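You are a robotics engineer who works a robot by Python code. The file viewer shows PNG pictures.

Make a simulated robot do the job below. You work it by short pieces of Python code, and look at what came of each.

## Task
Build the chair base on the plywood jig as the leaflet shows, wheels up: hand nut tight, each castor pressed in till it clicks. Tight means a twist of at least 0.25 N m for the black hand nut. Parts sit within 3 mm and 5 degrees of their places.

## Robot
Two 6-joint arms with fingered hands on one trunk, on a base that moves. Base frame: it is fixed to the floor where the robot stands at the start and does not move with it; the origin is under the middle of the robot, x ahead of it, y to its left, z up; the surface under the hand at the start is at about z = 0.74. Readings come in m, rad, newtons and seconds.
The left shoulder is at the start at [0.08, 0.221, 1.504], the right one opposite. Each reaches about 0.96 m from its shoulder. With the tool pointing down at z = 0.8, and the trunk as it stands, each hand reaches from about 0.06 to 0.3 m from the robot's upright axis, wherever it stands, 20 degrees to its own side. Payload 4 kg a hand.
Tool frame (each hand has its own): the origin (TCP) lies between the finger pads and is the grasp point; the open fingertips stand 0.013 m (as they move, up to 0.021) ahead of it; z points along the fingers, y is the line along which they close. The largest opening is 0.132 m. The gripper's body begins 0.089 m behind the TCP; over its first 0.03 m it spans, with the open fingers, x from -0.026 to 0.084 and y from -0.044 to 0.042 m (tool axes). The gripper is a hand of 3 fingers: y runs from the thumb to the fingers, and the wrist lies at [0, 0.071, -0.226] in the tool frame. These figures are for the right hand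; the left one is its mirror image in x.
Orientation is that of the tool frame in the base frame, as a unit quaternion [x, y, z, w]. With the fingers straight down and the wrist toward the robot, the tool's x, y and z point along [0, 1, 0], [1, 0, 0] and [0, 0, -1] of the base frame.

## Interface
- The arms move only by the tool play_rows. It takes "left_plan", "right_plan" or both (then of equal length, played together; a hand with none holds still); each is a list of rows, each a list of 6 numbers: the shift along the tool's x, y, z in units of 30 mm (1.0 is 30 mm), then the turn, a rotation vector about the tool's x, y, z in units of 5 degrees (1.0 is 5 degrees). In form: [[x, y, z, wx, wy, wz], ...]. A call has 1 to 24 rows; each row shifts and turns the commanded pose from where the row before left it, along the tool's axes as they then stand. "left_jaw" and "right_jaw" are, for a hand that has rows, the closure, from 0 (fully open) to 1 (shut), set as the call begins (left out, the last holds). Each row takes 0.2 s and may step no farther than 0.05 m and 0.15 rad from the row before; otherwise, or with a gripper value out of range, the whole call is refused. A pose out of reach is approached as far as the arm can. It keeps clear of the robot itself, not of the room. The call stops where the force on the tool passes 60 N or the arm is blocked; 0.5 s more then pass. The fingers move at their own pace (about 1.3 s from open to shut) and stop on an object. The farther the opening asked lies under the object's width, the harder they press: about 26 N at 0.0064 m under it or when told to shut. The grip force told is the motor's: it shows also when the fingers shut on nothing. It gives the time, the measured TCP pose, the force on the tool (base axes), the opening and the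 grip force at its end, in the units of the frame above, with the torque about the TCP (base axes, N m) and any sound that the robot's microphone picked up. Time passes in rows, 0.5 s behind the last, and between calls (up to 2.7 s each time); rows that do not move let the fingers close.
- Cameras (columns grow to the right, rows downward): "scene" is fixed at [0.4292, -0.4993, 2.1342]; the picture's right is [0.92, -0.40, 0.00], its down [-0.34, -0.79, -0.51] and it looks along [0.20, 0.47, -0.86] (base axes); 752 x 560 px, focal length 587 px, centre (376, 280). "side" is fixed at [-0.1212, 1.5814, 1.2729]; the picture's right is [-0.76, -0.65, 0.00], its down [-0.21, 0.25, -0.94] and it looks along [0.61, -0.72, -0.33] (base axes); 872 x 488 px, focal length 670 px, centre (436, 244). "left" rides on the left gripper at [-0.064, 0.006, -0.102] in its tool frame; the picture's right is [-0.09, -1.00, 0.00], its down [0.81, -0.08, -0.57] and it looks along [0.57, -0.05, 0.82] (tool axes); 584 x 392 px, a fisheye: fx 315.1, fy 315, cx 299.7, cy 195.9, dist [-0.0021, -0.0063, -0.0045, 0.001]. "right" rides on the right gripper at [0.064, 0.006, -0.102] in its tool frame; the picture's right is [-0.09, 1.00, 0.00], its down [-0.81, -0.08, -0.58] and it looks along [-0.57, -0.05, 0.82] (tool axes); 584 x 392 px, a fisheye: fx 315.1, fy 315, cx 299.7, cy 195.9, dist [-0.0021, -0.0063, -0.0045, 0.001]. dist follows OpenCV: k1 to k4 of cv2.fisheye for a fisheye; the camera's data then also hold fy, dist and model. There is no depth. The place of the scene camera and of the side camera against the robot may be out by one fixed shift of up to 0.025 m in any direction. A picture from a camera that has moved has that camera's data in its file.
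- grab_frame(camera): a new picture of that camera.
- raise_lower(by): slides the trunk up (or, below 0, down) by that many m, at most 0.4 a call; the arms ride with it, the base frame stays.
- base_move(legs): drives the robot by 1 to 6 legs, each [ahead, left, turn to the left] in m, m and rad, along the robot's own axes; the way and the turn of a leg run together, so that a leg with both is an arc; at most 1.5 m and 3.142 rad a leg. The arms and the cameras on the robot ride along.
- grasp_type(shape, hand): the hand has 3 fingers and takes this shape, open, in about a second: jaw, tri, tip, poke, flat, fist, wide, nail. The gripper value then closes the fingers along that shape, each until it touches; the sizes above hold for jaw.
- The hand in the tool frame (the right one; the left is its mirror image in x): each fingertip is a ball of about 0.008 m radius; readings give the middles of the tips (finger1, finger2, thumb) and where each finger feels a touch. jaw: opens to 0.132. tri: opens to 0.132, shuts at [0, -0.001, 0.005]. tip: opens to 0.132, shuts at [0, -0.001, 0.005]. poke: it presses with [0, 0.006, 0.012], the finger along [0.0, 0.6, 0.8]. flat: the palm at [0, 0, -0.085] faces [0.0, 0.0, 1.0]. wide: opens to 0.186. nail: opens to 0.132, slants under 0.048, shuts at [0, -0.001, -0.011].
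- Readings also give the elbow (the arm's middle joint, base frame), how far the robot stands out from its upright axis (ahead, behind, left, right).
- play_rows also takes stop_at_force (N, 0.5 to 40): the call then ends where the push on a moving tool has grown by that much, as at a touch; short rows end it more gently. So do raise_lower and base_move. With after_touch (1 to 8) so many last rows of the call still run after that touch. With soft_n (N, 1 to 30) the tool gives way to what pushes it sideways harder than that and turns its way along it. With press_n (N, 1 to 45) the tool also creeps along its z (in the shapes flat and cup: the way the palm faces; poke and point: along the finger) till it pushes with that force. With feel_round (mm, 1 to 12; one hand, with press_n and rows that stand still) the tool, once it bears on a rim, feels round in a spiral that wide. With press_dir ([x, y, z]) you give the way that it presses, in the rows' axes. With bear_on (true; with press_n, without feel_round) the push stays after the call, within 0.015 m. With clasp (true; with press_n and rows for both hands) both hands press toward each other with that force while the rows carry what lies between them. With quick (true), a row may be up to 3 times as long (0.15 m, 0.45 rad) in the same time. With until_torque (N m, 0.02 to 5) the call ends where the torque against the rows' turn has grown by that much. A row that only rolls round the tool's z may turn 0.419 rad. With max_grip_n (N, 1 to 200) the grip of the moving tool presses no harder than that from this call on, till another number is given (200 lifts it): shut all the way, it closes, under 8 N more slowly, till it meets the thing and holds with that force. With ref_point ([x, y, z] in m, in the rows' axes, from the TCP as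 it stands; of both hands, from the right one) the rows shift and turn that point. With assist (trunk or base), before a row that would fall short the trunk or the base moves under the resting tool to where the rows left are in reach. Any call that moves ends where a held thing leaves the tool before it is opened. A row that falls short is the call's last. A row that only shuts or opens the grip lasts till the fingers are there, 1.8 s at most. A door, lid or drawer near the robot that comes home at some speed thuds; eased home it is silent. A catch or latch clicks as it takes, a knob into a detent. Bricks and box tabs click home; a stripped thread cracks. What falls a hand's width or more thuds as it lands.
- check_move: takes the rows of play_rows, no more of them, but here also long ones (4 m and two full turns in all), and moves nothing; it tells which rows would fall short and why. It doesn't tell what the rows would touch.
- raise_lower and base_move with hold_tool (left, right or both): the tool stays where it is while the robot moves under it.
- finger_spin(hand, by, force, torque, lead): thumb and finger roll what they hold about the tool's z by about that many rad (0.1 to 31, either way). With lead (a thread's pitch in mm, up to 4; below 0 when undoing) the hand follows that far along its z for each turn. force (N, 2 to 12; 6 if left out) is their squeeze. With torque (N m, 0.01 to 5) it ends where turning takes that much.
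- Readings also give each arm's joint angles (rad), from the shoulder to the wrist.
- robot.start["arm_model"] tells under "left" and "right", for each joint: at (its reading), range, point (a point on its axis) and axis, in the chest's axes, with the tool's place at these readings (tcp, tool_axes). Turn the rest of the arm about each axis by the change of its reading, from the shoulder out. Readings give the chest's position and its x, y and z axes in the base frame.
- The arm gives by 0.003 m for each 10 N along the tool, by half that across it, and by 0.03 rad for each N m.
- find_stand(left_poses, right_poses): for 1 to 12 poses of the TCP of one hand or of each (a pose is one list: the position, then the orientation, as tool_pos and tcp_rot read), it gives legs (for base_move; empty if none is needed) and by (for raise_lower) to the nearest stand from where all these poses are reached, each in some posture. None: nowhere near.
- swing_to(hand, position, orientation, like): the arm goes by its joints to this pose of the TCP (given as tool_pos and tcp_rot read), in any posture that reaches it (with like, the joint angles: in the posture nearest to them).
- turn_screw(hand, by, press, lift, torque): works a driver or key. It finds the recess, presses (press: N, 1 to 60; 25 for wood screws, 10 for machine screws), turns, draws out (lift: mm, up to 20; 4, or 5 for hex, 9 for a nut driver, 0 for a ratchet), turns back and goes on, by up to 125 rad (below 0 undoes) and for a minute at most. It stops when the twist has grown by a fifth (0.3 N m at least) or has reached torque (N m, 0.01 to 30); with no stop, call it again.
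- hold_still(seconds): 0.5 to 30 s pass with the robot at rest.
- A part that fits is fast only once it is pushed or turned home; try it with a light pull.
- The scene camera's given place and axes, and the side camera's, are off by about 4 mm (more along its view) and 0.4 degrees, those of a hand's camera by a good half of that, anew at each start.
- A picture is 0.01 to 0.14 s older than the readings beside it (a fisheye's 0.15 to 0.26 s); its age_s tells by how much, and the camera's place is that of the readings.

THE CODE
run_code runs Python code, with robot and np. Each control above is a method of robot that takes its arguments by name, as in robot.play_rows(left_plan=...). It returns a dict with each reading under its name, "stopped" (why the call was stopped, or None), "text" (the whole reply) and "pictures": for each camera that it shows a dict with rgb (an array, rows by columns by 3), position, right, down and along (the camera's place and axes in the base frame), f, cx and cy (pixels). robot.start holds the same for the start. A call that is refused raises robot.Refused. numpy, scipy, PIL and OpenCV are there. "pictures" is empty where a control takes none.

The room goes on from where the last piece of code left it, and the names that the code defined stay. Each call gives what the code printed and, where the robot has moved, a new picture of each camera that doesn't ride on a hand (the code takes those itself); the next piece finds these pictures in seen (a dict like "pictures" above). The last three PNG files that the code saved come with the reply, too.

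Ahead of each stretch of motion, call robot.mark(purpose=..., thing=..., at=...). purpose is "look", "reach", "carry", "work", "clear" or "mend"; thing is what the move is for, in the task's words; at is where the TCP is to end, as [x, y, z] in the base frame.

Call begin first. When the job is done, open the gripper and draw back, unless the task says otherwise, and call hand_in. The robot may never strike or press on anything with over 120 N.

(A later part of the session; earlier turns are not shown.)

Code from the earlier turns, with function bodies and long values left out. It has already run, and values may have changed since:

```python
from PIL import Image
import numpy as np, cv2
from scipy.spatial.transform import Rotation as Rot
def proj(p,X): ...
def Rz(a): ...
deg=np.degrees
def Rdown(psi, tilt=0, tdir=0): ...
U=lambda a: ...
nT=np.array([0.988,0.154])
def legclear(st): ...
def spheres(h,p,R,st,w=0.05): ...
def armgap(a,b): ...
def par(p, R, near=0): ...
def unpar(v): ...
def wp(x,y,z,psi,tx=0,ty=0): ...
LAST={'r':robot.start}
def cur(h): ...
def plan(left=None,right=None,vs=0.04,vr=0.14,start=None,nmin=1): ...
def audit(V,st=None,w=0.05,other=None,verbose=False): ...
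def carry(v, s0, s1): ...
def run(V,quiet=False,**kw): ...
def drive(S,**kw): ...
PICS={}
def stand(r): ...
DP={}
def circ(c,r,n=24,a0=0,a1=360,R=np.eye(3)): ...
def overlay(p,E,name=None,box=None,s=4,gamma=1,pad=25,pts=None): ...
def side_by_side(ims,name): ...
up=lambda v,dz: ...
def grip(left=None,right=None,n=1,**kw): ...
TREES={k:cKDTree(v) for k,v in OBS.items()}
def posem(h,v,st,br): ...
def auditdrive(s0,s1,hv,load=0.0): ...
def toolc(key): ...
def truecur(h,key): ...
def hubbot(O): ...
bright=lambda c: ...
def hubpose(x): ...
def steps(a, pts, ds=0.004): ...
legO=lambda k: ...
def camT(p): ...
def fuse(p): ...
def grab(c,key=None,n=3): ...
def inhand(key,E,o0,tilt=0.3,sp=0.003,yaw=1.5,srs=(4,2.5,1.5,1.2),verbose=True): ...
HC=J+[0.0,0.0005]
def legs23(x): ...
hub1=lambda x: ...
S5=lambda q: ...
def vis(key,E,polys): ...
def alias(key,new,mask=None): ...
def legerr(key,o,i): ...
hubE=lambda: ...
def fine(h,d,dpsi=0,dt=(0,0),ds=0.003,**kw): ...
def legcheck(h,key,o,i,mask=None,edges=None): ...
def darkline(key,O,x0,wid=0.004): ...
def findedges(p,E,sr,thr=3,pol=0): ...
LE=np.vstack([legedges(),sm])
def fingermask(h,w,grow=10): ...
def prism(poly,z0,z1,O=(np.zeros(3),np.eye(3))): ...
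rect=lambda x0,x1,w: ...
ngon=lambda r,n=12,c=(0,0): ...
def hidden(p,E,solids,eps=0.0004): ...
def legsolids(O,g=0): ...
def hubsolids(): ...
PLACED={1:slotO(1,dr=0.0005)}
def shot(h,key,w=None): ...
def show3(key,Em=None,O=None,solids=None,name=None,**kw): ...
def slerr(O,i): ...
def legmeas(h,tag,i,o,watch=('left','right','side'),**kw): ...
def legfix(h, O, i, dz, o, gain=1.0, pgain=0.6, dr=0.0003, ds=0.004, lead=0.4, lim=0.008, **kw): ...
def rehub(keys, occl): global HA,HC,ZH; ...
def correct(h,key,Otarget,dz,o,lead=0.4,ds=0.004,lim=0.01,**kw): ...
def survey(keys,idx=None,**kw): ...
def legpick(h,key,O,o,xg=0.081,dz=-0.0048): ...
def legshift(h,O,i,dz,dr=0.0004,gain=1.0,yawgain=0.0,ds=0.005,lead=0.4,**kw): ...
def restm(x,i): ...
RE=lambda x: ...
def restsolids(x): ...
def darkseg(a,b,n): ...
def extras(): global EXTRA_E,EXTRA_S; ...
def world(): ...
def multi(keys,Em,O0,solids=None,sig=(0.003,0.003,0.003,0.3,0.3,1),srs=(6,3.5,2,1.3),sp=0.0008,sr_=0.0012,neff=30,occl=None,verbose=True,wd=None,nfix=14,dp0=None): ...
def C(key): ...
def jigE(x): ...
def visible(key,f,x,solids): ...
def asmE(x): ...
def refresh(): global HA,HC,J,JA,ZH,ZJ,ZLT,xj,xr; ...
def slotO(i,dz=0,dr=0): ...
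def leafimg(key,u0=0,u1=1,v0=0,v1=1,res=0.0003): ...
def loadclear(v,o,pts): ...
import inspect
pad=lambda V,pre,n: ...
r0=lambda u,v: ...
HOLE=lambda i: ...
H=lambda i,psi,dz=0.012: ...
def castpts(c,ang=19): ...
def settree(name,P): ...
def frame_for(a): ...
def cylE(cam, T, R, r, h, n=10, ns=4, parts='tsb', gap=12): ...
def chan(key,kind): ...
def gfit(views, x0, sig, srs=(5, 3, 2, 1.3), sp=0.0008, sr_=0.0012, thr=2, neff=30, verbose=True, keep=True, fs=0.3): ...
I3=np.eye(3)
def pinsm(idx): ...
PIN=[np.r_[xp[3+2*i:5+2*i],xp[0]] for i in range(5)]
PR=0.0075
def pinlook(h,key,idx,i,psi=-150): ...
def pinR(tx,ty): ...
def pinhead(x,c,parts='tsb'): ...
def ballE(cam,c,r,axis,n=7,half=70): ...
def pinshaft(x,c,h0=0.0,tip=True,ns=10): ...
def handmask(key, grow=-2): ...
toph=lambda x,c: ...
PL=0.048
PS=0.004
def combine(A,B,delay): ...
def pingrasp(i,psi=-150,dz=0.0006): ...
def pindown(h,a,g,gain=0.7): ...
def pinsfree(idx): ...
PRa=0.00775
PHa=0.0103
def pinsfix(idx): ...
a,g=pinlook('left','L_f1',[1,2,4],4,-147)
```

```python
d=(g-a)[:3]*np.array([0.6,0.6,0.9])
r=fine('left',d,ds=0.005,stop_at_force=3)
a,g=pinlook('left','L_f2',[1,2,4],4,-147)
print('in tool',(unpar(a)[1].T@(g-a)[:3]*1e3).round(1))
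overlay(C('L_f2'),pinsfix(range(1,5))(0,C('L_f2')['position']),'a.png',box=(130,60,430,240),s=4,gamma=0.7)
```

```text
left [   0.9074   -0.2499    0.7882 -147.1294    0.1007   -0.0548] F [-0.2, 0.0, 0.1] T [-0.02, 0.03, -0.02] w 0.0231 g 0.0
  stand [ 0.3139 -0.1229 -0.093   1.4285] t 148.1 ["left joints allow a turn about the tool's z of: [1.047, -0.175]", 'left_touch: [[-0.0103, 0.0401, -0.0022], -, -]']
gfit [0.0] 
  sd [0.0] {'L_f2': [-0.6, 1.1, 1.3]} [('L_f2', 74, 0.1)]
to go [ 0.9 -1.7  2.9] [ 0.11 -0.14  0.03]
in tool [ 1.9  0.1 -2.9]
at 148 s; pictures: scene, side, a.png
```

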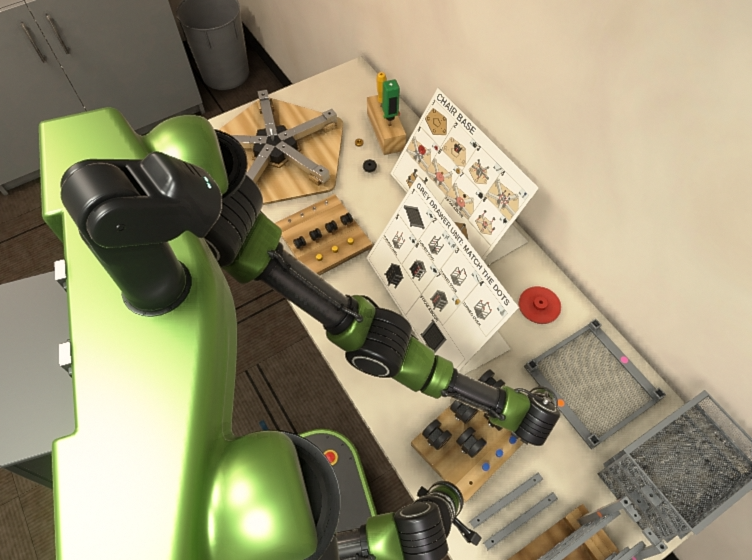

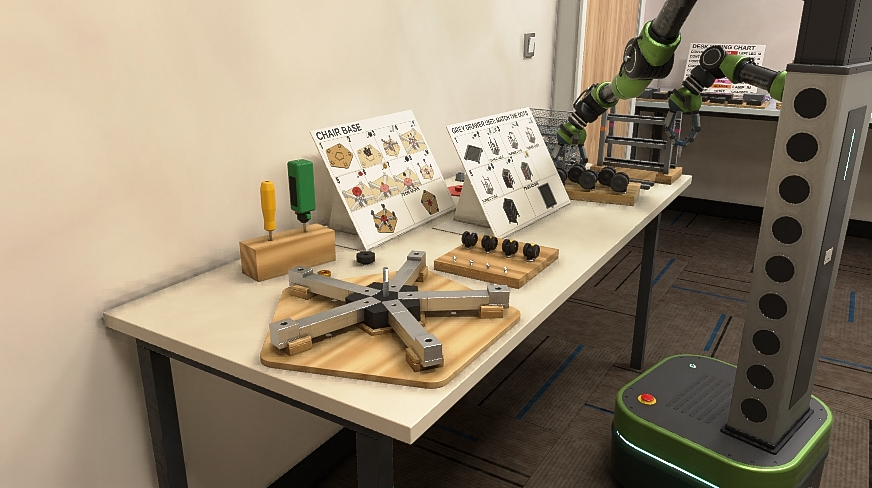

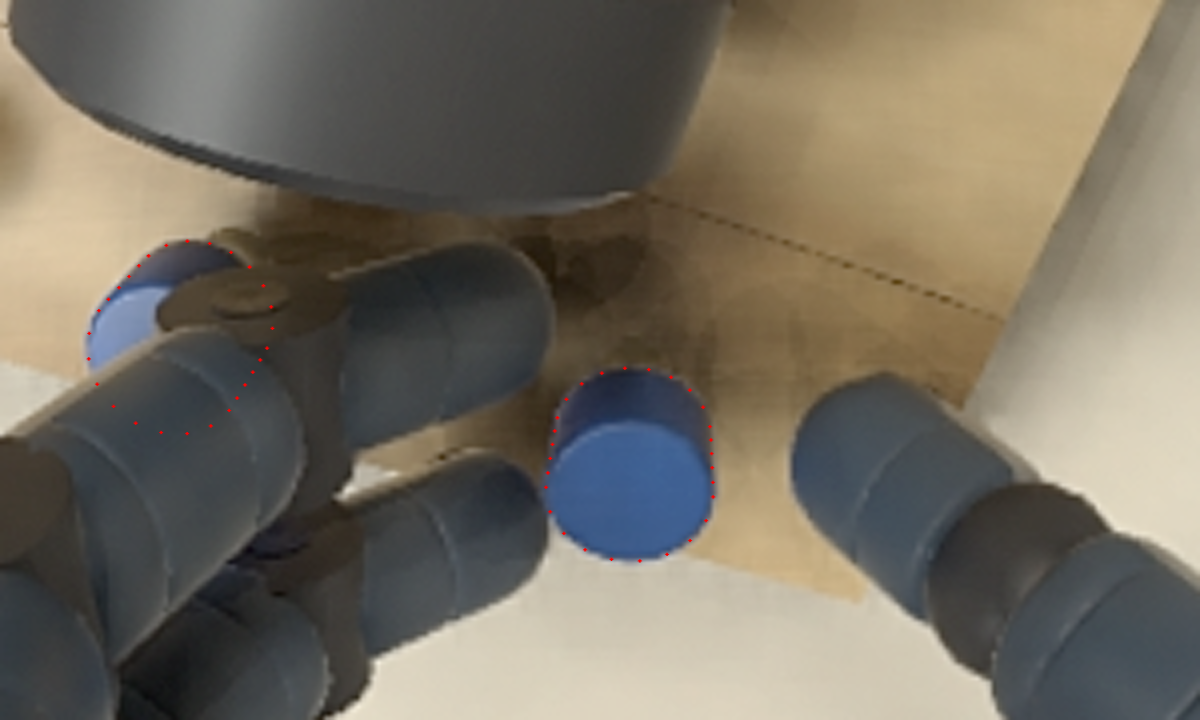

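```python
d=(g-a)[:3]*np.array([0.85,0.85,0.65])
r=fine('left',d,ds=0.005)
a,g=pinlook('left','L_f3',[1,2,4],4,-147)
print('in tool',(unpar(a)[1].T@(g-a)[:3]*1e3).round(1))
```

```text
left [   0.9071   -0.252     0.7893 -147.1294    0.1007   -0.0548] F [0.1, 0.2, -0.5] T [-0.03, -0.01, 0.02] w 0.0231 g 0.0
  stand [ 0.3139 -0.123  -0.093   1.4285] t 148.9 ["left joints allow a turn about the tool's z of: [1.047, -0.175]"]
gfit [0.0] 
  sd [0.0] {'L_f3': [0.3, 0.7, 0.7]} [('L_f3', 77, 0.13)]
to go [0.1 0.5 2.3] [ 0.06 -0.14  0.06]
in tool [-0.3 -0.4 -2.3]
at 149 s; pictures: scene, side
```

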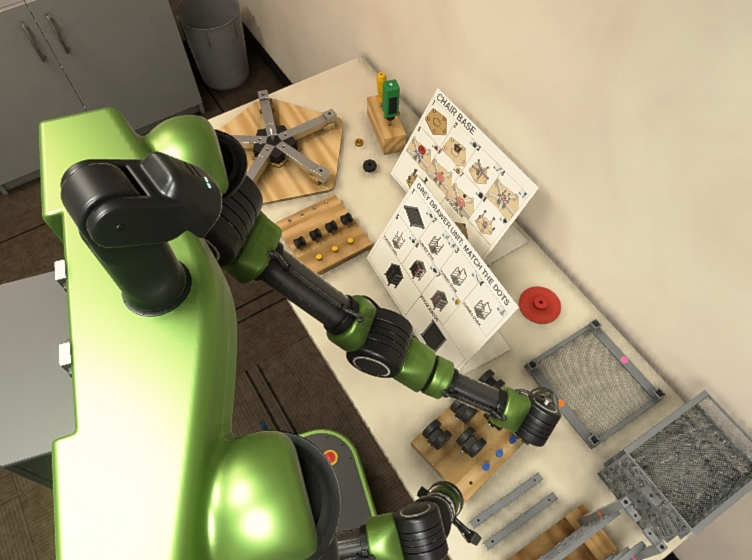

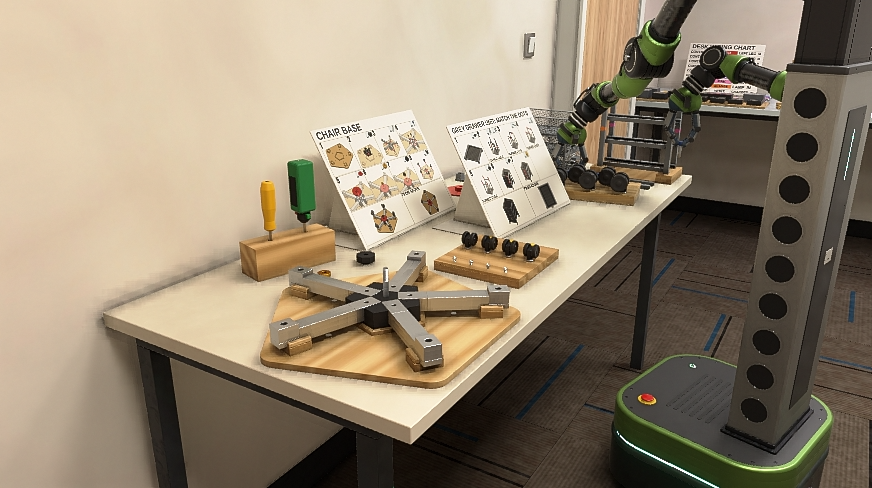

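```python
r=grip(left=1.0,n=1,max_grip_n=10)
shot('left','L_f4',w=0.009)
for S_ in ([0.16,0.82,0.0],[0.15,0.80,0.1],[0.24,0.66,0.3],[0.22,0.66,0.155],[0.2,0.68,0.2],[0.18,0.72,0.3],[0.16,0.78,0.2],[0.21,0.66,0.1],[0.17,0.74,0.1]):
    S_=np.r_[S_,1.43]; d=Rz(-S_[2])[:2,:2]@(HC-S_[:2])
    print(S_,round(legclear(S_),3),'edge',round(0.553-nT@S_[:2],3),'hub rel',d.round(2),[round(posem(h,v,S_,-1),2) for h,v in (('left',H(2,-125)),('left',H(1,-150)),('left',H(1,-150,0.1)),('right',H(4,-110)),('right',H(0,-95)),('right',H(3,-90)),('right',H(3,-90,0.1)),('left',H(3,-100)),('left',H(4,-120)))])
```

```text
left [   0.907    -0.2517    0.7891 -147.1294    0.1007   -0.0548] F [0.2, 0.2, 0.4] T [0.0, 0.0, 0.03] w 0.0065 g 9.5
  stand [ 0.314  -0.1229 -0.093   1.4285] t 150.4 ["left joints allow a turn about the tool's z of: [1.047, -0.175]", 'left_touch: [[-0.008, 0.0091, 0.0053], [0.006, 0.0077, 0.0054], [-0.0008, -0.0042, 0.0036]]']
  tips [[-0.0123, 0.0128, 0.0042], [0.0119, 0.0097, 0.0047], [0.0002, -0.0099, 0.0026]]
[0.16 0.82 0.   1.43] -0.015 edge 0.269 hub rel [0.49 0.  ] [np.float64(0.38), np.float64(0.73), np.float64(0.52), np.float64(0.74), np.float64(0.63), np.float64(0.6), np.float64(0.4), np.float64(0.12), np.float64(0.38)]
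[0.15 0.8  0.1  1.43] 0.012 edge 0.282 hub rel [ 0.5  -0.03] [np.float64(0.43), np.float64(0.72), np.float64(0.56), np.float64(0.76), np.float64(0.64), np.float64(0.62), np.float64(0.42), np.float64(0.18), np.float64(0.44)]
[0.24 0.66 0.3  1.43] -0.003 edge 0.214 hub rel [0.44 0.04] [np.float64(0.57), np.float64(0.67), np.float64(0.54), np.float64(0.42), np.float64(0.7), np.float64(0.72), np.float64(0.6), np.float64(0.23), np.float64(0.48)]
[0.22  0.66  0.155 1.43 ] -0.001 edge 0.234 hub rel [0.45 0.1 ] [np.float64(0.57), np.float64(0.66), np.float64(0.54), np.float64(0.48), np.float64(0.65), np.float64(0.78), np.float64(0.63), np.float64(0.22), np.float64(0.47)]
[0.2  0.68 0.2  1.43] 0.006 edge 0.251 hub rel [0.47 0.05] [np.float64(0.55), np.float64(0.71), np.float64(0.58), np.float64(0.55), np.float64(0.66), np.float64(0.81), np.float64(0.59), np.float64(0.22), np.float64(0.48)]
[0.18 0.72 0.3  1.43] 0.032 edge 0.264 hub rel [ 0.48 -0.04] [np.float64(0.53), np.float64(0.75), np.float64(0.64), np.float64(0.66), np.float64(0.73), np.float64(0.74), np.float64(0.53), np.float64(0.24), np.float64(0.5)]
[0.16 0.78 0.2  1.43] 0.021 edge 0.275 hub rel [ 0.49 -0.05] [np.float64(0.47), np.float64(0.71), np.float64(0.59), np.float64(0.81), np.float64(0.7), np.float64(0.64), np.float64(0.44), np.float64(0.21), np.float64(0.47)]
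[0.21 0.66 0.1  1.43] 0.005 edge 0.244 hub rel [0.46 0.12] [np.float64(0.57), np.float64(0.66), np.float64(0.53), np.float64(0.51), np.float64(0.59), np.float64(0.77), np.float64(0.62), np.float64(0.22), np.float64(0.47)]
[0.17 0.74 0.1  1.43] -0.001 edge 0.271 hub rel [0.49 0.04] [np.float64(0.48), np.float64(0.8), np.float64(0.6), np.float64(0.72), np.float64(0.63), np.float64(0.72), np.float64(0.51), np.float64(0.18), np.float64(0.44)]
at 150 s; pictures: scene, side
```

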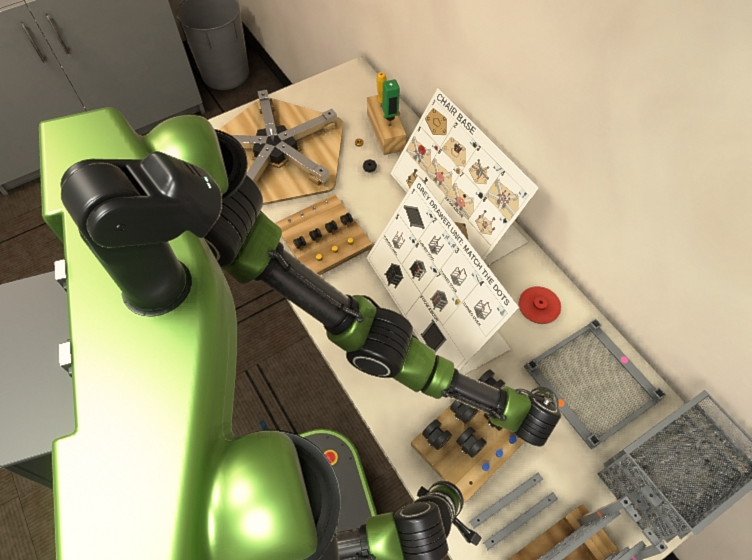

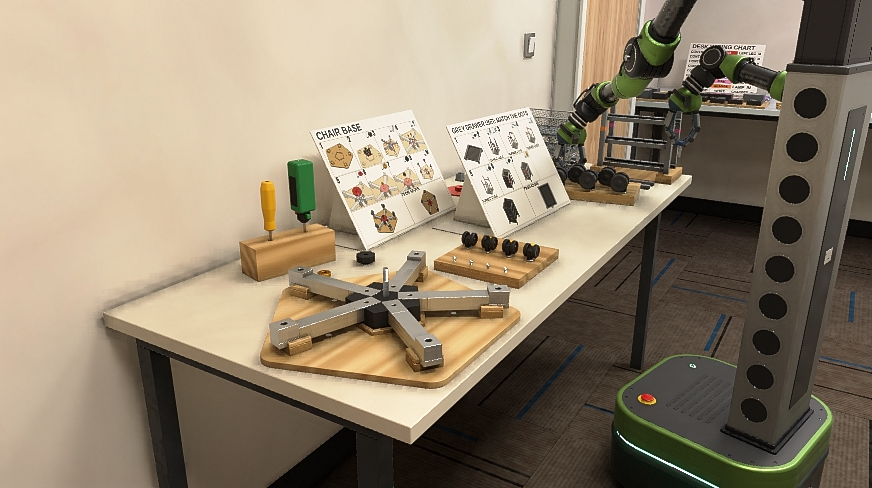

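```python
JS=np.array([0.16,0.70,0.22,1.4285]); st=stand(LAST['r'])
hl=wp(*PLACED[2][0][:2],0.905,-125)
tL=carry(hl,JS,st); print(tL)
a=cur('left')
V0=steps(a,[up(a,0.004),up(a,0.028)],0.008)
V1=plan(left=[up(a,0.07),wp(0.86,-0.20,0.90,-146),tL],start={'left':V0[-1]})['left']
V={'left':np.vstack([V0,V1[1:]])}; audit(V,w=0.01)
print('tip clear',min(TREES['castors'].query(v[:3]-[0,0,0.046])[0] for v in V['left']))
auditdrive(st,JS,{'left':tL,'right':cur('right')})
wr=carry(cur('right'),st,JS); print(wr,[round(armgap(spheres('left',*unpar(v),JS),spheres('right',*unpar(wr),JS)),3) for v in (hl,up(hl,-0.1))])
```

```text
[   0.79     -0.1259    0.905  -142.9354    0.        0.    ]
left: 13 rows, joint margin 0.33 (row 13, joint 4), max step 0.21, clear 0.012 castors (row 2), end q [-0.59  0.1   1.81 -0.68 -1.68 -1.97]
   arm gap 0.113 (row 0)
tip clear 0.023995222754481516
left drive clear (np.float64(0.04909397311656368), 'leafD') tcp to obstacles 0.062
right drive clear (np.float64(0.07373201854483971), 'rack') tcp to obstacles 0.098
  base to table leg 0.041 edge 0.241
[   0.5134    0.5652    0.9053 -132.4785   -0.0633    0.2484] [np.float64(0.144), np.float64(0.119)]
at 150 s; pictures: none, as the robot has not moved
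```

```python
hl2=hl.copy(); hl2[:2]-=0.025*U(deg(JS[2])); tL=carry(hl2,JS,st)
V1=plan(left=[up(a,0.07),wp(0.85,-0.20,0.90,-146),tL],start={'left':V0[-1]})['left']
V={'left':np.vstack([V0,V1[1:]])}; audit(V,w=0.01)
robot.mark(purpose='carry',thing='blue pin',at=[float(x) for x in HOLE(2)+[0,0,0.012]])
r=run(V)
shot('left','L_f5',w=0.009)
assert r['left_gripper_width']>0.003 and not r['stopped']
r=drive(JS)
shot('left','L_f6',w=0.009); shot('right','R_f6',w=0.009); grab('side','D_f6')
overlay(C('L_f6'),None,'a.png',box=(0,0,584,392),s=2,gamma=0.7)
overlay(C('L_f5'),None,'b.png',box=(210,90,380,230),s=6,gamma=0.7)
```

```text
left: 13 rows, joint margin 0.30 (row 13, joint 4), max step 0.24, clear 0.012 castors (row 2), end q [-0.62  0.05  1.87 -0.69 -1.71 -1.95]
   arm gap 0.113 (row 0)
left [   0.7656   -0.1218    0.9066 -142.8227   -0.1033    0.3071] F [0.1, 0.8, -0.2] T [0.03, 0.0, -0.01] w 0.0054 g 10.0
  stand [ 0.3132 -0.1233 -0.093   1.4297] t 153.6 ["left joints allow a turn about the tool's z of: [1.047, -0.524]", 'left_touch: [[-0.0069, 0.0091, 0.0045], [0.0061, 0.0079, 0.0056], [-0.0008, -0.0043, 0.0035]]']
left [   0.5753    0.8605    0.9067 -123.4643   -0.1427   -0.0767] F [0.3, 0.6, 0.9] T [0.03, 0.0, -0.01] w 0.0057 g 10.1
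right [   0.5061    0.5857    0.9057 -130.8572    0.       -0.    ] F [-0.7, -0.3, -0.5] T [-0.02, -0.03, -0.03] w 0.0055 g 9.7
  stand [0.1482 0.7089 0.2474 1.4286] t 158.3 ['left_touch: [[-0.0067, 0.0092, 0.0048], [0.0065, 0.0076, 0.0055], [-0.001, -0.0047, 0.0037]]', 'right_touch: [[0.0073, 0.0066, 0.0044], [-0.007, 0.0078, 0.0054], [-0.0002, -0.0051, 0.004]]']
at 158 s; pictures: scene, side, a.png, b.png
```

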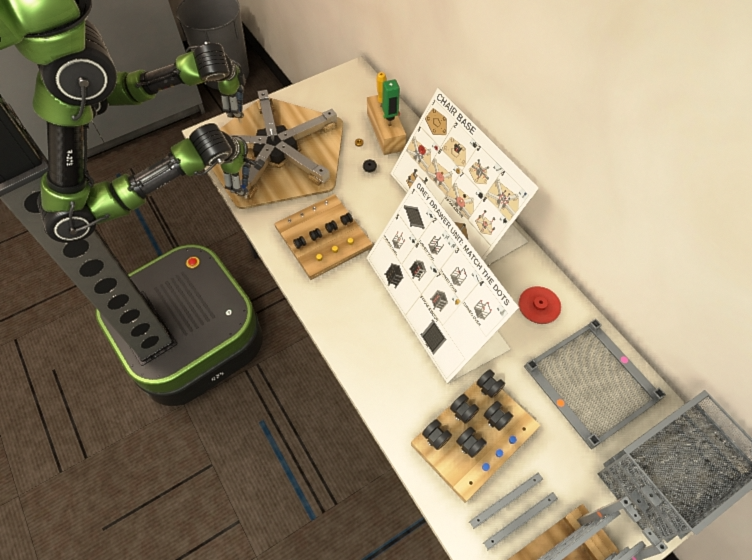

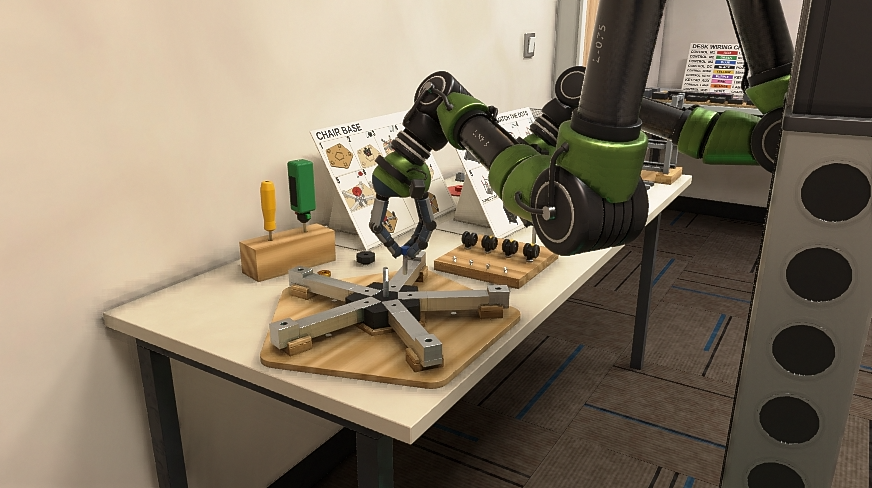

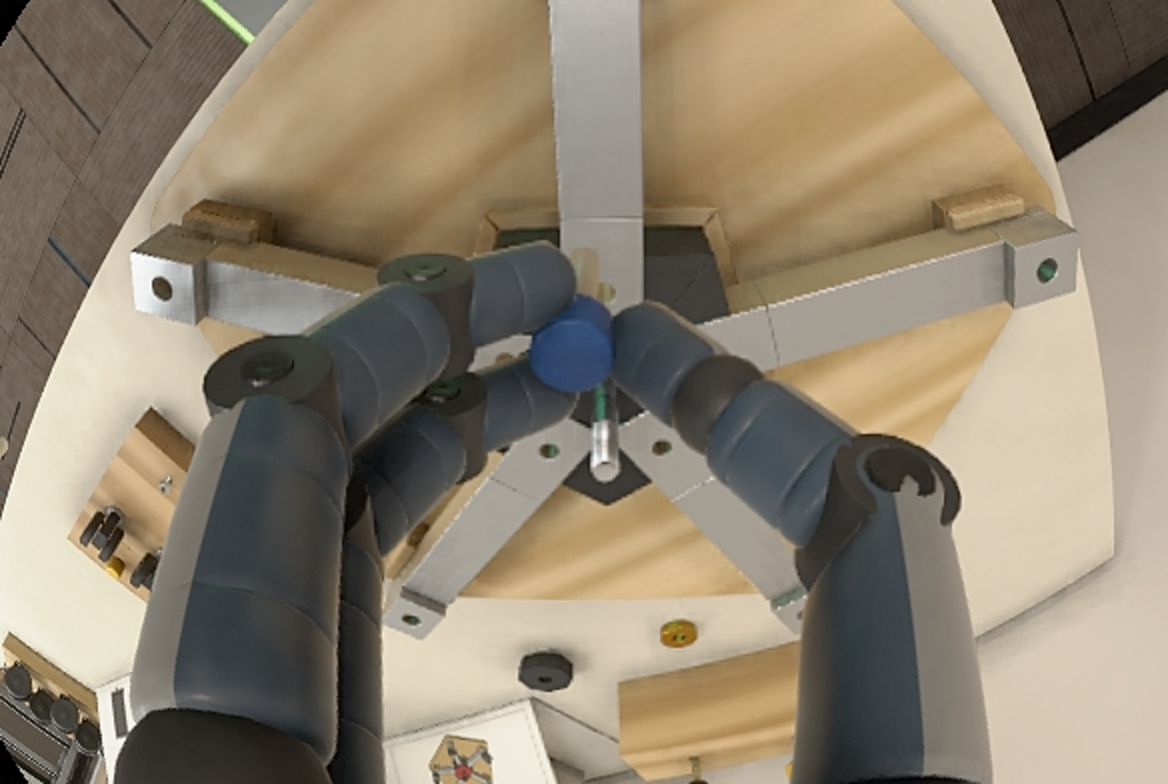

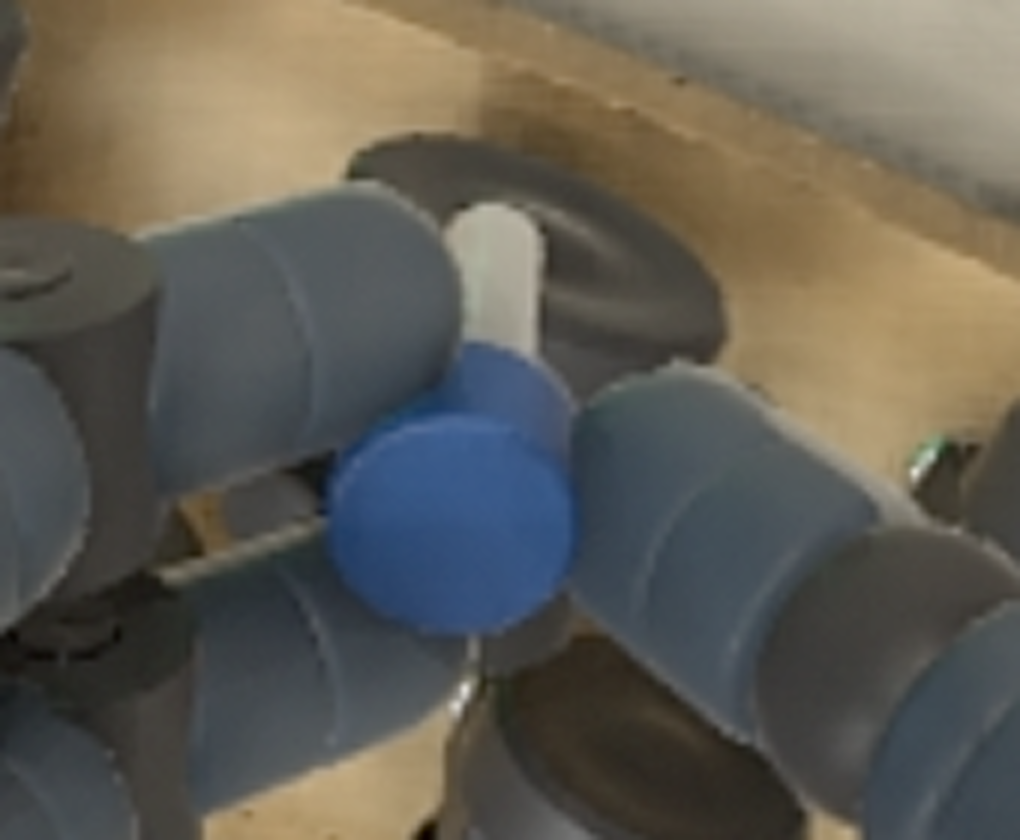

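```python
def pinvis(key,E):
    # edge samples not covered by the near finger or the thumb of the holding hand
    p=C(key); h=p['cam']; T=toolc(key); sg=-1 if h=='left' else 1; ok=np.ones(len(E),bool); v=E[:,:3]-p['position']; L=np.linalg.norm(v,axis=1); v/=L[:,None]
    for c0,dv in (([sg*0.012,0.0118,0.005],[0,0.78,-0.62]),([0,-0.0105,0.004],[0,-0.78,-0.62])):
        for t in np.linspace(0,0.02,6):
            c=T[0]+T[1]@(np.array(c0)+t*np.array(dv))-p['position']; s=v@c; ok&=~((np.linalg.norm(c-v*s[:,None],axis=1)<0.0092)&(s<L+0.002))
    return ok
def pinx(T,o): # o: top centre and up axis in the tool frame -> x of the pin model
    a=T[1]@o[1]; return np.r_[T[0]+T[1]@o[0],deg(np.arcsin(a[0])),deg(np.arcsin(a[1]))]
def pino(T,x): return T[1].T@(x[:3]-T[0]),T[1].T@pinR(*x[3:5])[:,2]
PD=np.array([PHa,PS,PL])
def pintip(x): return x[:3]-pinR(*x[3:5])[:,2]*(PD[2]-PS)
def pinviews(key,x0,dims=None):
    D=(lambda x:np.r_[x[:5],PD]) if dims is None else dims
    c=C(key)['position']; top=lambda x,c:circ(x[:3],PRa,24,R=pinR(*x[3:5]))
    bot=lambda x,c:cylE(c,x[:3],pinR(*x[3:5]),PRa,D(x)[5],parts='b',n=14); sh=lambda x,c:pinshaft(D(x),c,0.016,ns=7)
    k1=pinvis(key,bot(x0,c)); k2=pinvis(key,sh(x0,c))
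    return [(key,'rgb',top),(key,'blue',lambda x,c:bot(x,c)[k1]),(key,'rgb',lambda x,c:sh(x,c)[k2])]
def pinin(key,o0,show=None,side=None):
    PICS[key]['mask']=None; DP[key]=np.zeros(6); x0=pinx(toolc(key),o0)
    for srs in ((5,3),(2.5,1.8,1.3)):
        vw=pinviews(key,x0); x0=gfit(vw,x0,[0.002,0.002,0.002,4,4],srs=srs,sp=1e-6,sr_=1e-6,verbose=len(srs)==3)
    o=pino(toolc(key),x0); print(key,'pin top in hand',(o[0]*1e3).round(1),'lean',deg(o[1][:2]).round(1),'tip',((o[0]-o[1]*(PD[2]-PS))*1e3).round(1))
    return o,overlay(C(key),np.vstack([v[2](x0,C(key)['position']) for v in vw]),None,s=8,pad=12,gamma=0.8)
o0=(np.array([0,0.0042,-0.002]),np.array([0,0.06,-1.]))
ims=[]
for key in ('L_f5','L_f6','R_e8','R_f6'):
    o,im=pinin(key,o0); ims.append(im); globals()['o_'+key]=o
side_by_side(ims,'a.png')
overlay(C('D_f6'),None,'b.png',box=(350,220,560,310),s=6,gamma=0.8)
```

```text
gfit [0.7619, -0.1241, 0.9085, -1.9256, -1.0637] 
  sd [0.0001, 0.0002, 0.0003, 0.1268, 0.1401] {'L_f5': [0.0, -0.0, -0.0]} [('L_f5', 24, 0.45), ('L_f5', 5, 0.08), ('L_f5', 12, 0.15)]
L_f5 pin top in hand [-0.2  4.1 -2.3] lean [-0.6  2.2] tip [ 0.2  2.4 41.7]
gfit [0.5724, 0.8574, 0.9097, -0.9594, -1.1307] 
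  sd [0.0002, 0.0001, 0.0003, 0.1444, 0.1141] {'L_f6': [0.0, -0.0, -0.0]} [('L_f6', 24, 0.35), ('L_f6', 5, 0.38), ('L_f6', 12, 0.14)]
L_f6 pin top in hand [-0.3  3.9 -2.8] lean [-0.3  1.6] tip [-0.1  2.7 41.2]
gfit [0.7335, -0.3138, 0.8696, -1.221, -2.6668] 
  sd [0.0001, 0.0002, 0.0003, 0.1295, 0.1438] {'R_e8': [-0.0, 0.0, -0.0]} [('R_e8', 20, 0.25), ('R_e8', 5, 0.19), ('R_e8', 13, 0.1)]
R_e8 pin top in hand [0.5 3.6 0.4] lean [1.8 2.4] tip [-0.9  1.8 44.3]
gfit [0.5044, 0.5831, 0.9043, -0.1286, -1.0462] 
  sd [0.0002, 0.0002, 0.0004, 0.1529, 0.1594] {'R_f6': [-0.0, -0.0, -0.0]} [('R_f6', 21, 0.44), ('R_f6', 5, 0.41), ('R_f6', 13, 0.14)]
R_f6 pin top in hand [-0.   2.9  1. ] lean [0.5 0.8] tip [-0.4  2.3 45. ]
at 158 s; pictures: b.png
```

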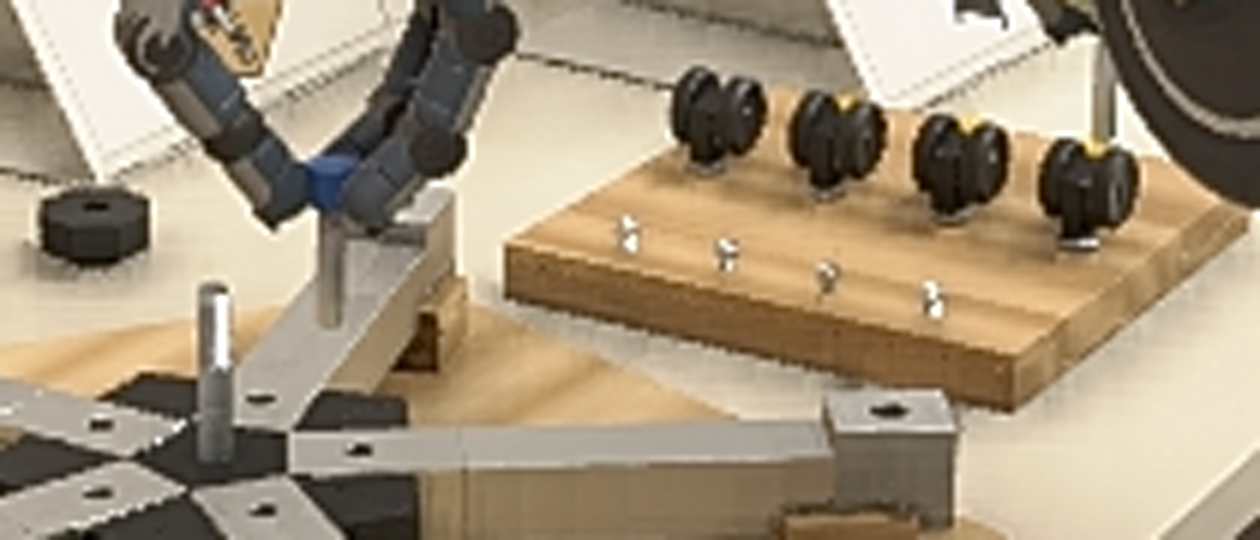

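```python
def pinmask(key,o):
    p=C(key); T=toolc(key); m=fingermask(p['cam'],0.012,grow=6)
    for t in np.linspace(0,PL-PS,25):
        c=T[0]+T[1]@(o[0]-o[1]*t); uv=proj(p,c[None])[0]; rr=(0.008 if t<0.012 else PS)/np.linalg.norm(c-p['position'])*315+2.5
        cv2.circle(m,tuple(int(round(v-0.5)) for v in uv),int(round(rr)),1,-1)
    PICS[key]['mask']=m
PINNED={}
def pinsolids(): return [prism(ngon(0.008,10,c[:2]),ZLT,ZLT+0.012) for c in PINNED.values()]
def pinmeas(h,tag,i,o,side=True,srs=(5,3,2,1.3),new=True):
    key=h[0].upper()+'_'+tag
    if new: shot(h,key,w=0.012)
    o,im=pinin(key,o); pinmask(key,o); O=PLACED.pop(i)
    try: O=multi([key],LE,O,legsolids,sig=(0.0005,0.0005,0.0001,0.02,0.02,0.2),srs=srs,sp=0.0012,occl={key:pinsolids()},verbose=False)
    finally: PLACED[i]=O
    T=toolc(key); tip=T[0]+T[1]@(o[0]-o[1]*(PL-PS))-[0,0,PS]; e=tip-np.r_[O[0][:2],ZLT]; lean=deg((T[1]@o[1])[:2])
    print('dp',(DP[key][:3]*1e3).round(1),'tip - hole',(e*1e3).round(1),'lean',lean.round(1),'| leg hole - hub hole',((O[0][:2]-HOLE(i)[:2])*1e3).round(1))
    return key,o,e,im
def pintarget(o,i,psi,dz):
    R=Rdown(psi); a=R@o[1]; a/=np.linalg.norm(a); ax=np.cross(a,[0,0,1]); R=Rot.from_rotvec(ax).as_matrix()@R
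    return par(np.r_[PLACED[i][0][:2],ZLT+dz+PS]-R@(o[0]-o[1]*(PL-PS)),R,near=psi)
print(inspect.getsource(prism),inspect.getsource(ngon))
oL=o_L_f6
key,oL,e,im=pinmeas('left','f6',2,oL,new=False)
show3(key,name='a.png',box=(0,0,584,392),s=2,gamma=0.7)
t=pintarget(oL,2,-123.5,0.008); print(t,truecur('left',key))
Image.fromarray(np.hstack([cv2.resize(i,(330,420)) for i in ims])).save('c.png')
```

```text
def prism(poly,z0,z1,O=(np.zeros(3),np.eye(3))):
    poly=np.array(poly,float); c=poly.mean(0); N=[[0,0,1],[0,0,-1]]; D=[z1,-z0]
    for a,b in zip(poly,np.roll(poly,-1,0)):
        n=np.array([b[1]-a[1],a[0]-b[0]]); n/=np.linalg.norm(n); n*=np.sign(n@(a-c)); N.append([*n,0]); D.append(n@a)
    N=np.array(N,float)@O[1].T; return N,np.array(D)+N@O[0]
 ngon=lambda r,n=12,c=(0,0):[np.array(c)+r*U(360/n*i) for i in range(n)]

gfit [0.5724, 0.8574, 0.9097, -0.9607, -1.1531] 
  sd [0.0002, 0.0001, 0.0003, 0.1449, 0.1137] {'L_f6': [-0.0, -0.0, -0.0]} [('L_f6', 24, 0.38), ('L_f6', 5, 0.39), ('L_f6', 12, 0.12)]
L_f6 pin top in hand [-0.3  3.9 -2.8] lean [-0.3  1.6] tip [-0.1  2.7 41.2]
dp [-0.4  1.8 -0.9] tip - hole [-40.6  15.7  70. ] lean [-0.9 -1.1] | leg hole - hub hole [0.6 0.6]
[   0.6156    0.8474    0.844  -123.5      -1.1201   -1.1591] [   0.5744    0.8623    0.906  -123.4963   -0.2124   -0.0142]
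at 158 s; pictures: a.png, c.png
```

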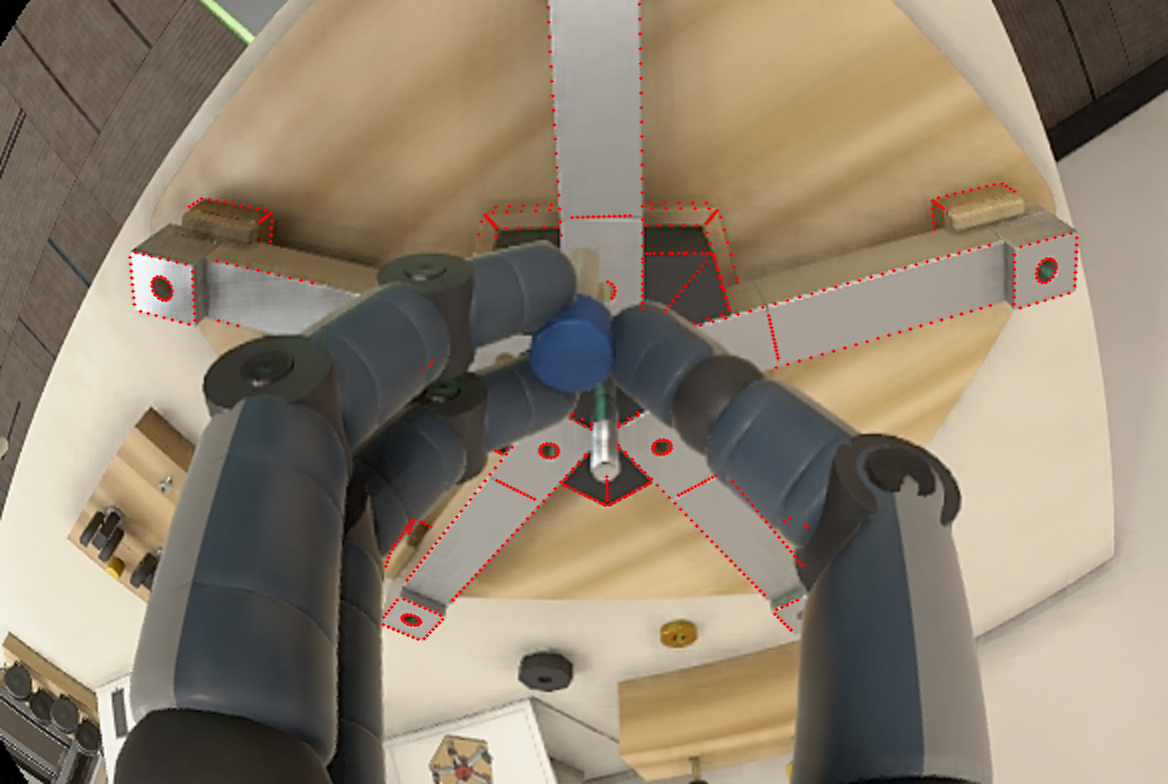

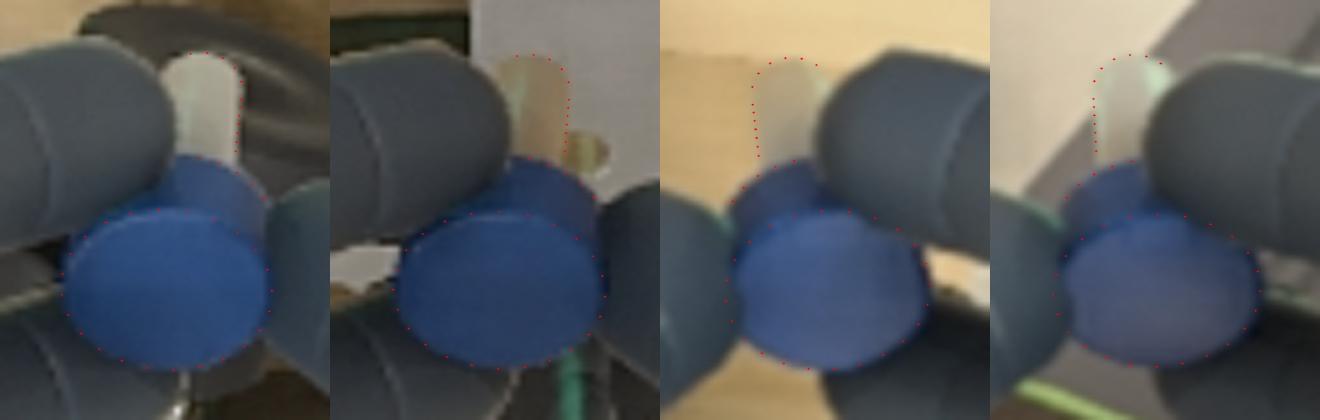

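```python
a=truecur('left',key)
m=up(t,0.022); m[:2]+=0.1*(a[:2]-t[:2])
V=plan(left=[m,t],start={'left':a},vs=0.022); audit(V,w=0.01)
r=run(V)
key,oL,e,im=pinmeas('left','f7',2,oL)
show3(key,name='a.png',box=(170,30,420,220),s=5,gamma=0.7)
```

```text
left: 6 rows, joint margin 0.30 (row 0, joint 4), max step 0.08, clear 0.314 green (row 6), end q [-0.6   0.14  1.58 -0.65 -1.55 -1.85]
   arm gap 0.116 (row 6)
left [   0.6153    0.8474    0.8446 -123.4643   -0.8783   -0.9321] F [0.0, 0.0, 0.0] T [0.0, -0.02, 0.01] w 0.0057 g 9.8
  stand [0.1493 0.7096 0.2474 1.4292] t 160.0 ["left joints allow a turn about the tool's z of: [1.047, -0.698]", 'left_touch: [[-0.007, 0.0087, 0.0043], [0.0063, 0.0079, 0.0049], [-0.0009, -0.0046, 0.0034]]']
gfit [0.6133, 0.8441, 0.846, 0.1042, -0.0442] 
  sd [0.0001, 0.0001, 0.0003, 0.1457, 0.1254] {'L_f7': [-0.0, 0.0, 0.0]} [('L_f7', 24, 0.23), ('L_f7', 5, 0.11), ('L_f7', 11, 0.1)]
L_f7 pin top in hand [ 0.3  3.7 -2. ] lean [-0.1  1.3] tip [ 0.4  2.7 42. ]
dp [ 0.4 -0.7  0.5] tip - hole [ 0.2 -0.6  7.7] lean [ 0.2 -0.1] | leg hole - hub hole [0.7 0.4]
at 160 s; pictures: scene, side, a.png
```

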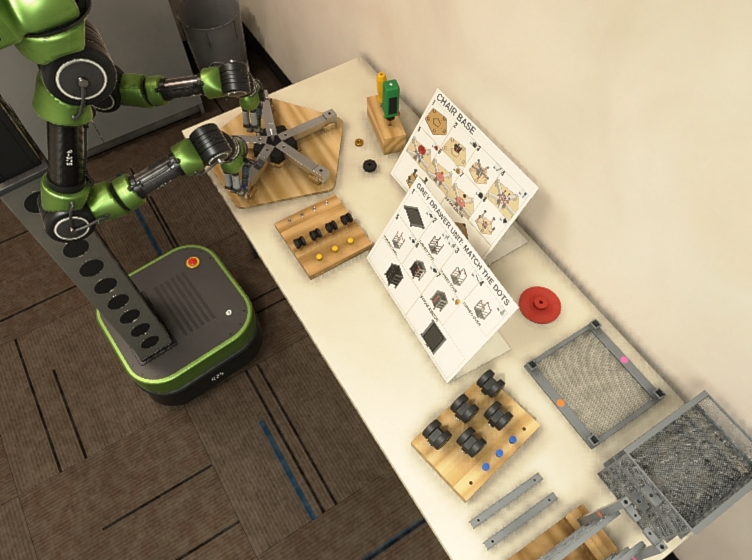

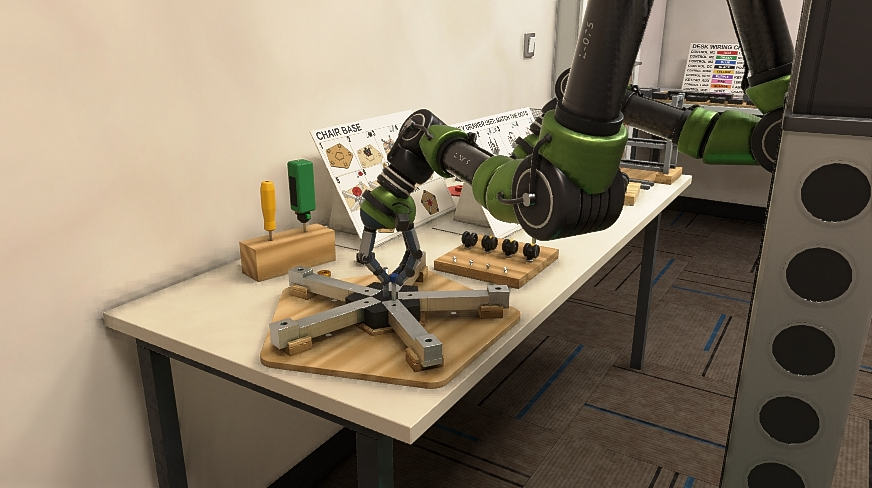

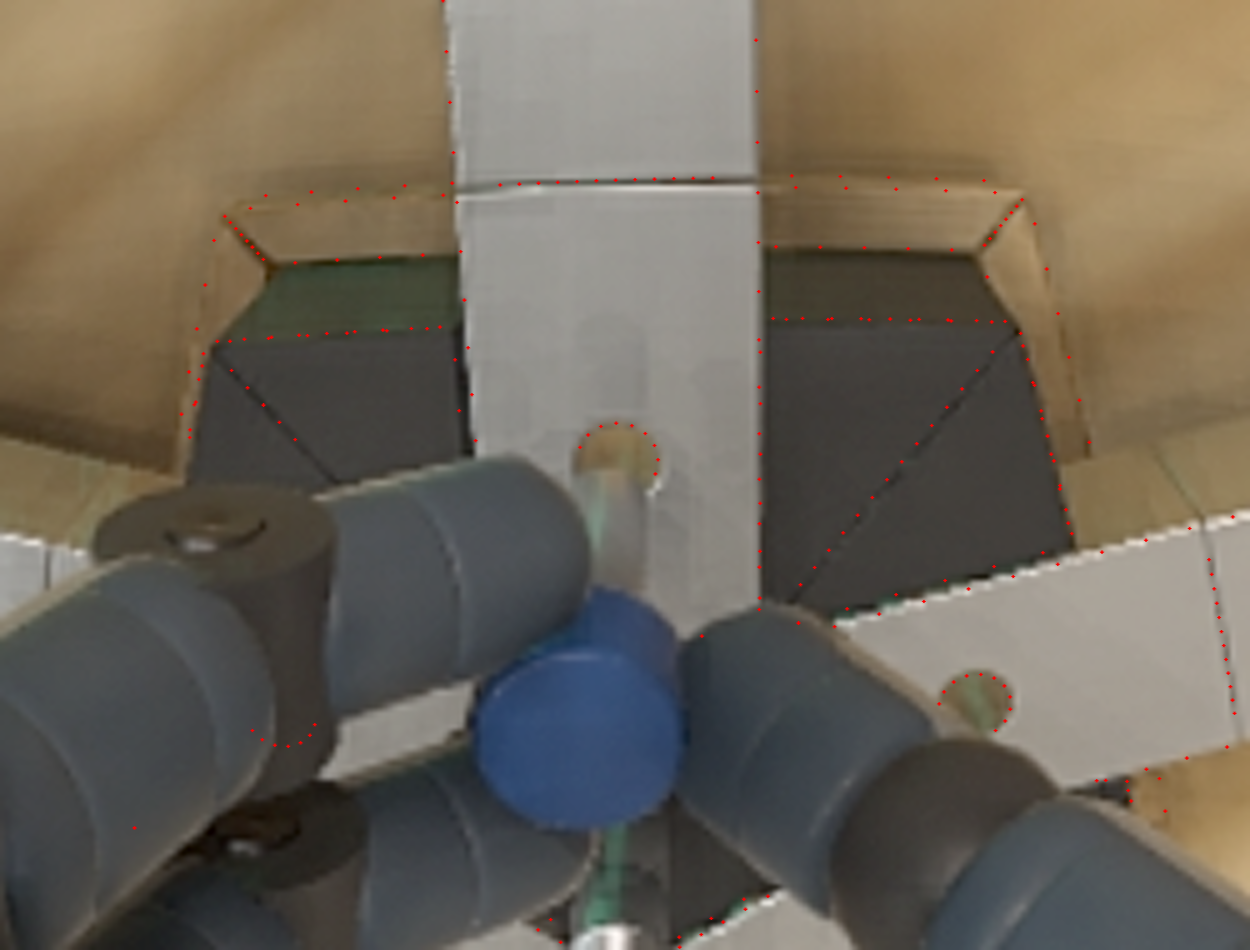

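```python
robot.mark(purpose='work',thing='blue pin',at=[float(x) for x in HOLE(2)+[0,0,0.013]])
r=fine('left',[-0.0002,0.0002,-0.045],ds=0.005,stop_at_force=4)
key,oL2,e,im=pinmeas('left','f8',2,oL)
show3(key,name='a.png',box=(170,30,420,220),s=5,gamma=0.7)
grab('side','D_f8'); overlay(C('D_f8'),None,'b.png',box=(330,250,450,340),s=8,gamma=0.8)
```

```text
STOPPED: stopped in row 10 (left hand): the force on the tool changed by as much as was asked; the commanded pose now lies on the row's line, as far along as the tool got
left [   0.6145    0.8471    0.8062 -123.4643   -0.8783   -0.9321] F [0.0, 0.6, 0.1] T [0.03, -0.02, 0.03] w 0.0058 g 10.1
  stand [0.1495 0.7097 0.2474 1.4291] t 162.7 ["left joints allow a turn about the tool's z of: [1.047, -1.047]", "stopped in row 10 (left hand): the force on the tool changed by as much as was asked; the commanded pose now lies on the row's line, as far along as the tool got", 'left_touch: [[-0.0071, 0.0088, 0.0049], [0.0057, 0.0072, 0.0047], [0.0004, -0.0035, 0.0056]]']
gfit [0.6128, 0.8438, 0.8075, 0.4228, -1.0912] 
  sd [0.0002, 0.0001, 0.0003, 0.2654, 0.2042] {'L_f8': [-0.0, 0.0, 0.0]} [('L_f8', 24, 0.31), ('L_f8', 4, 0.19), ('L_f8', 2, 0.2)]
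L_f8 pin top in hand [ 0.1  4.1 -2.2] lean [0.7 1.9] tip [-0.5  2.6 41.8]
dp [ 0.2 -0.5 -0.4] tip - hole [ -0.6   0.1 -31.8] lean [ 0.5 -1.2] | leg hole - hub hole [0.5 0.4]
at 163 s; pictures: scene, side, a.png, b.png
```

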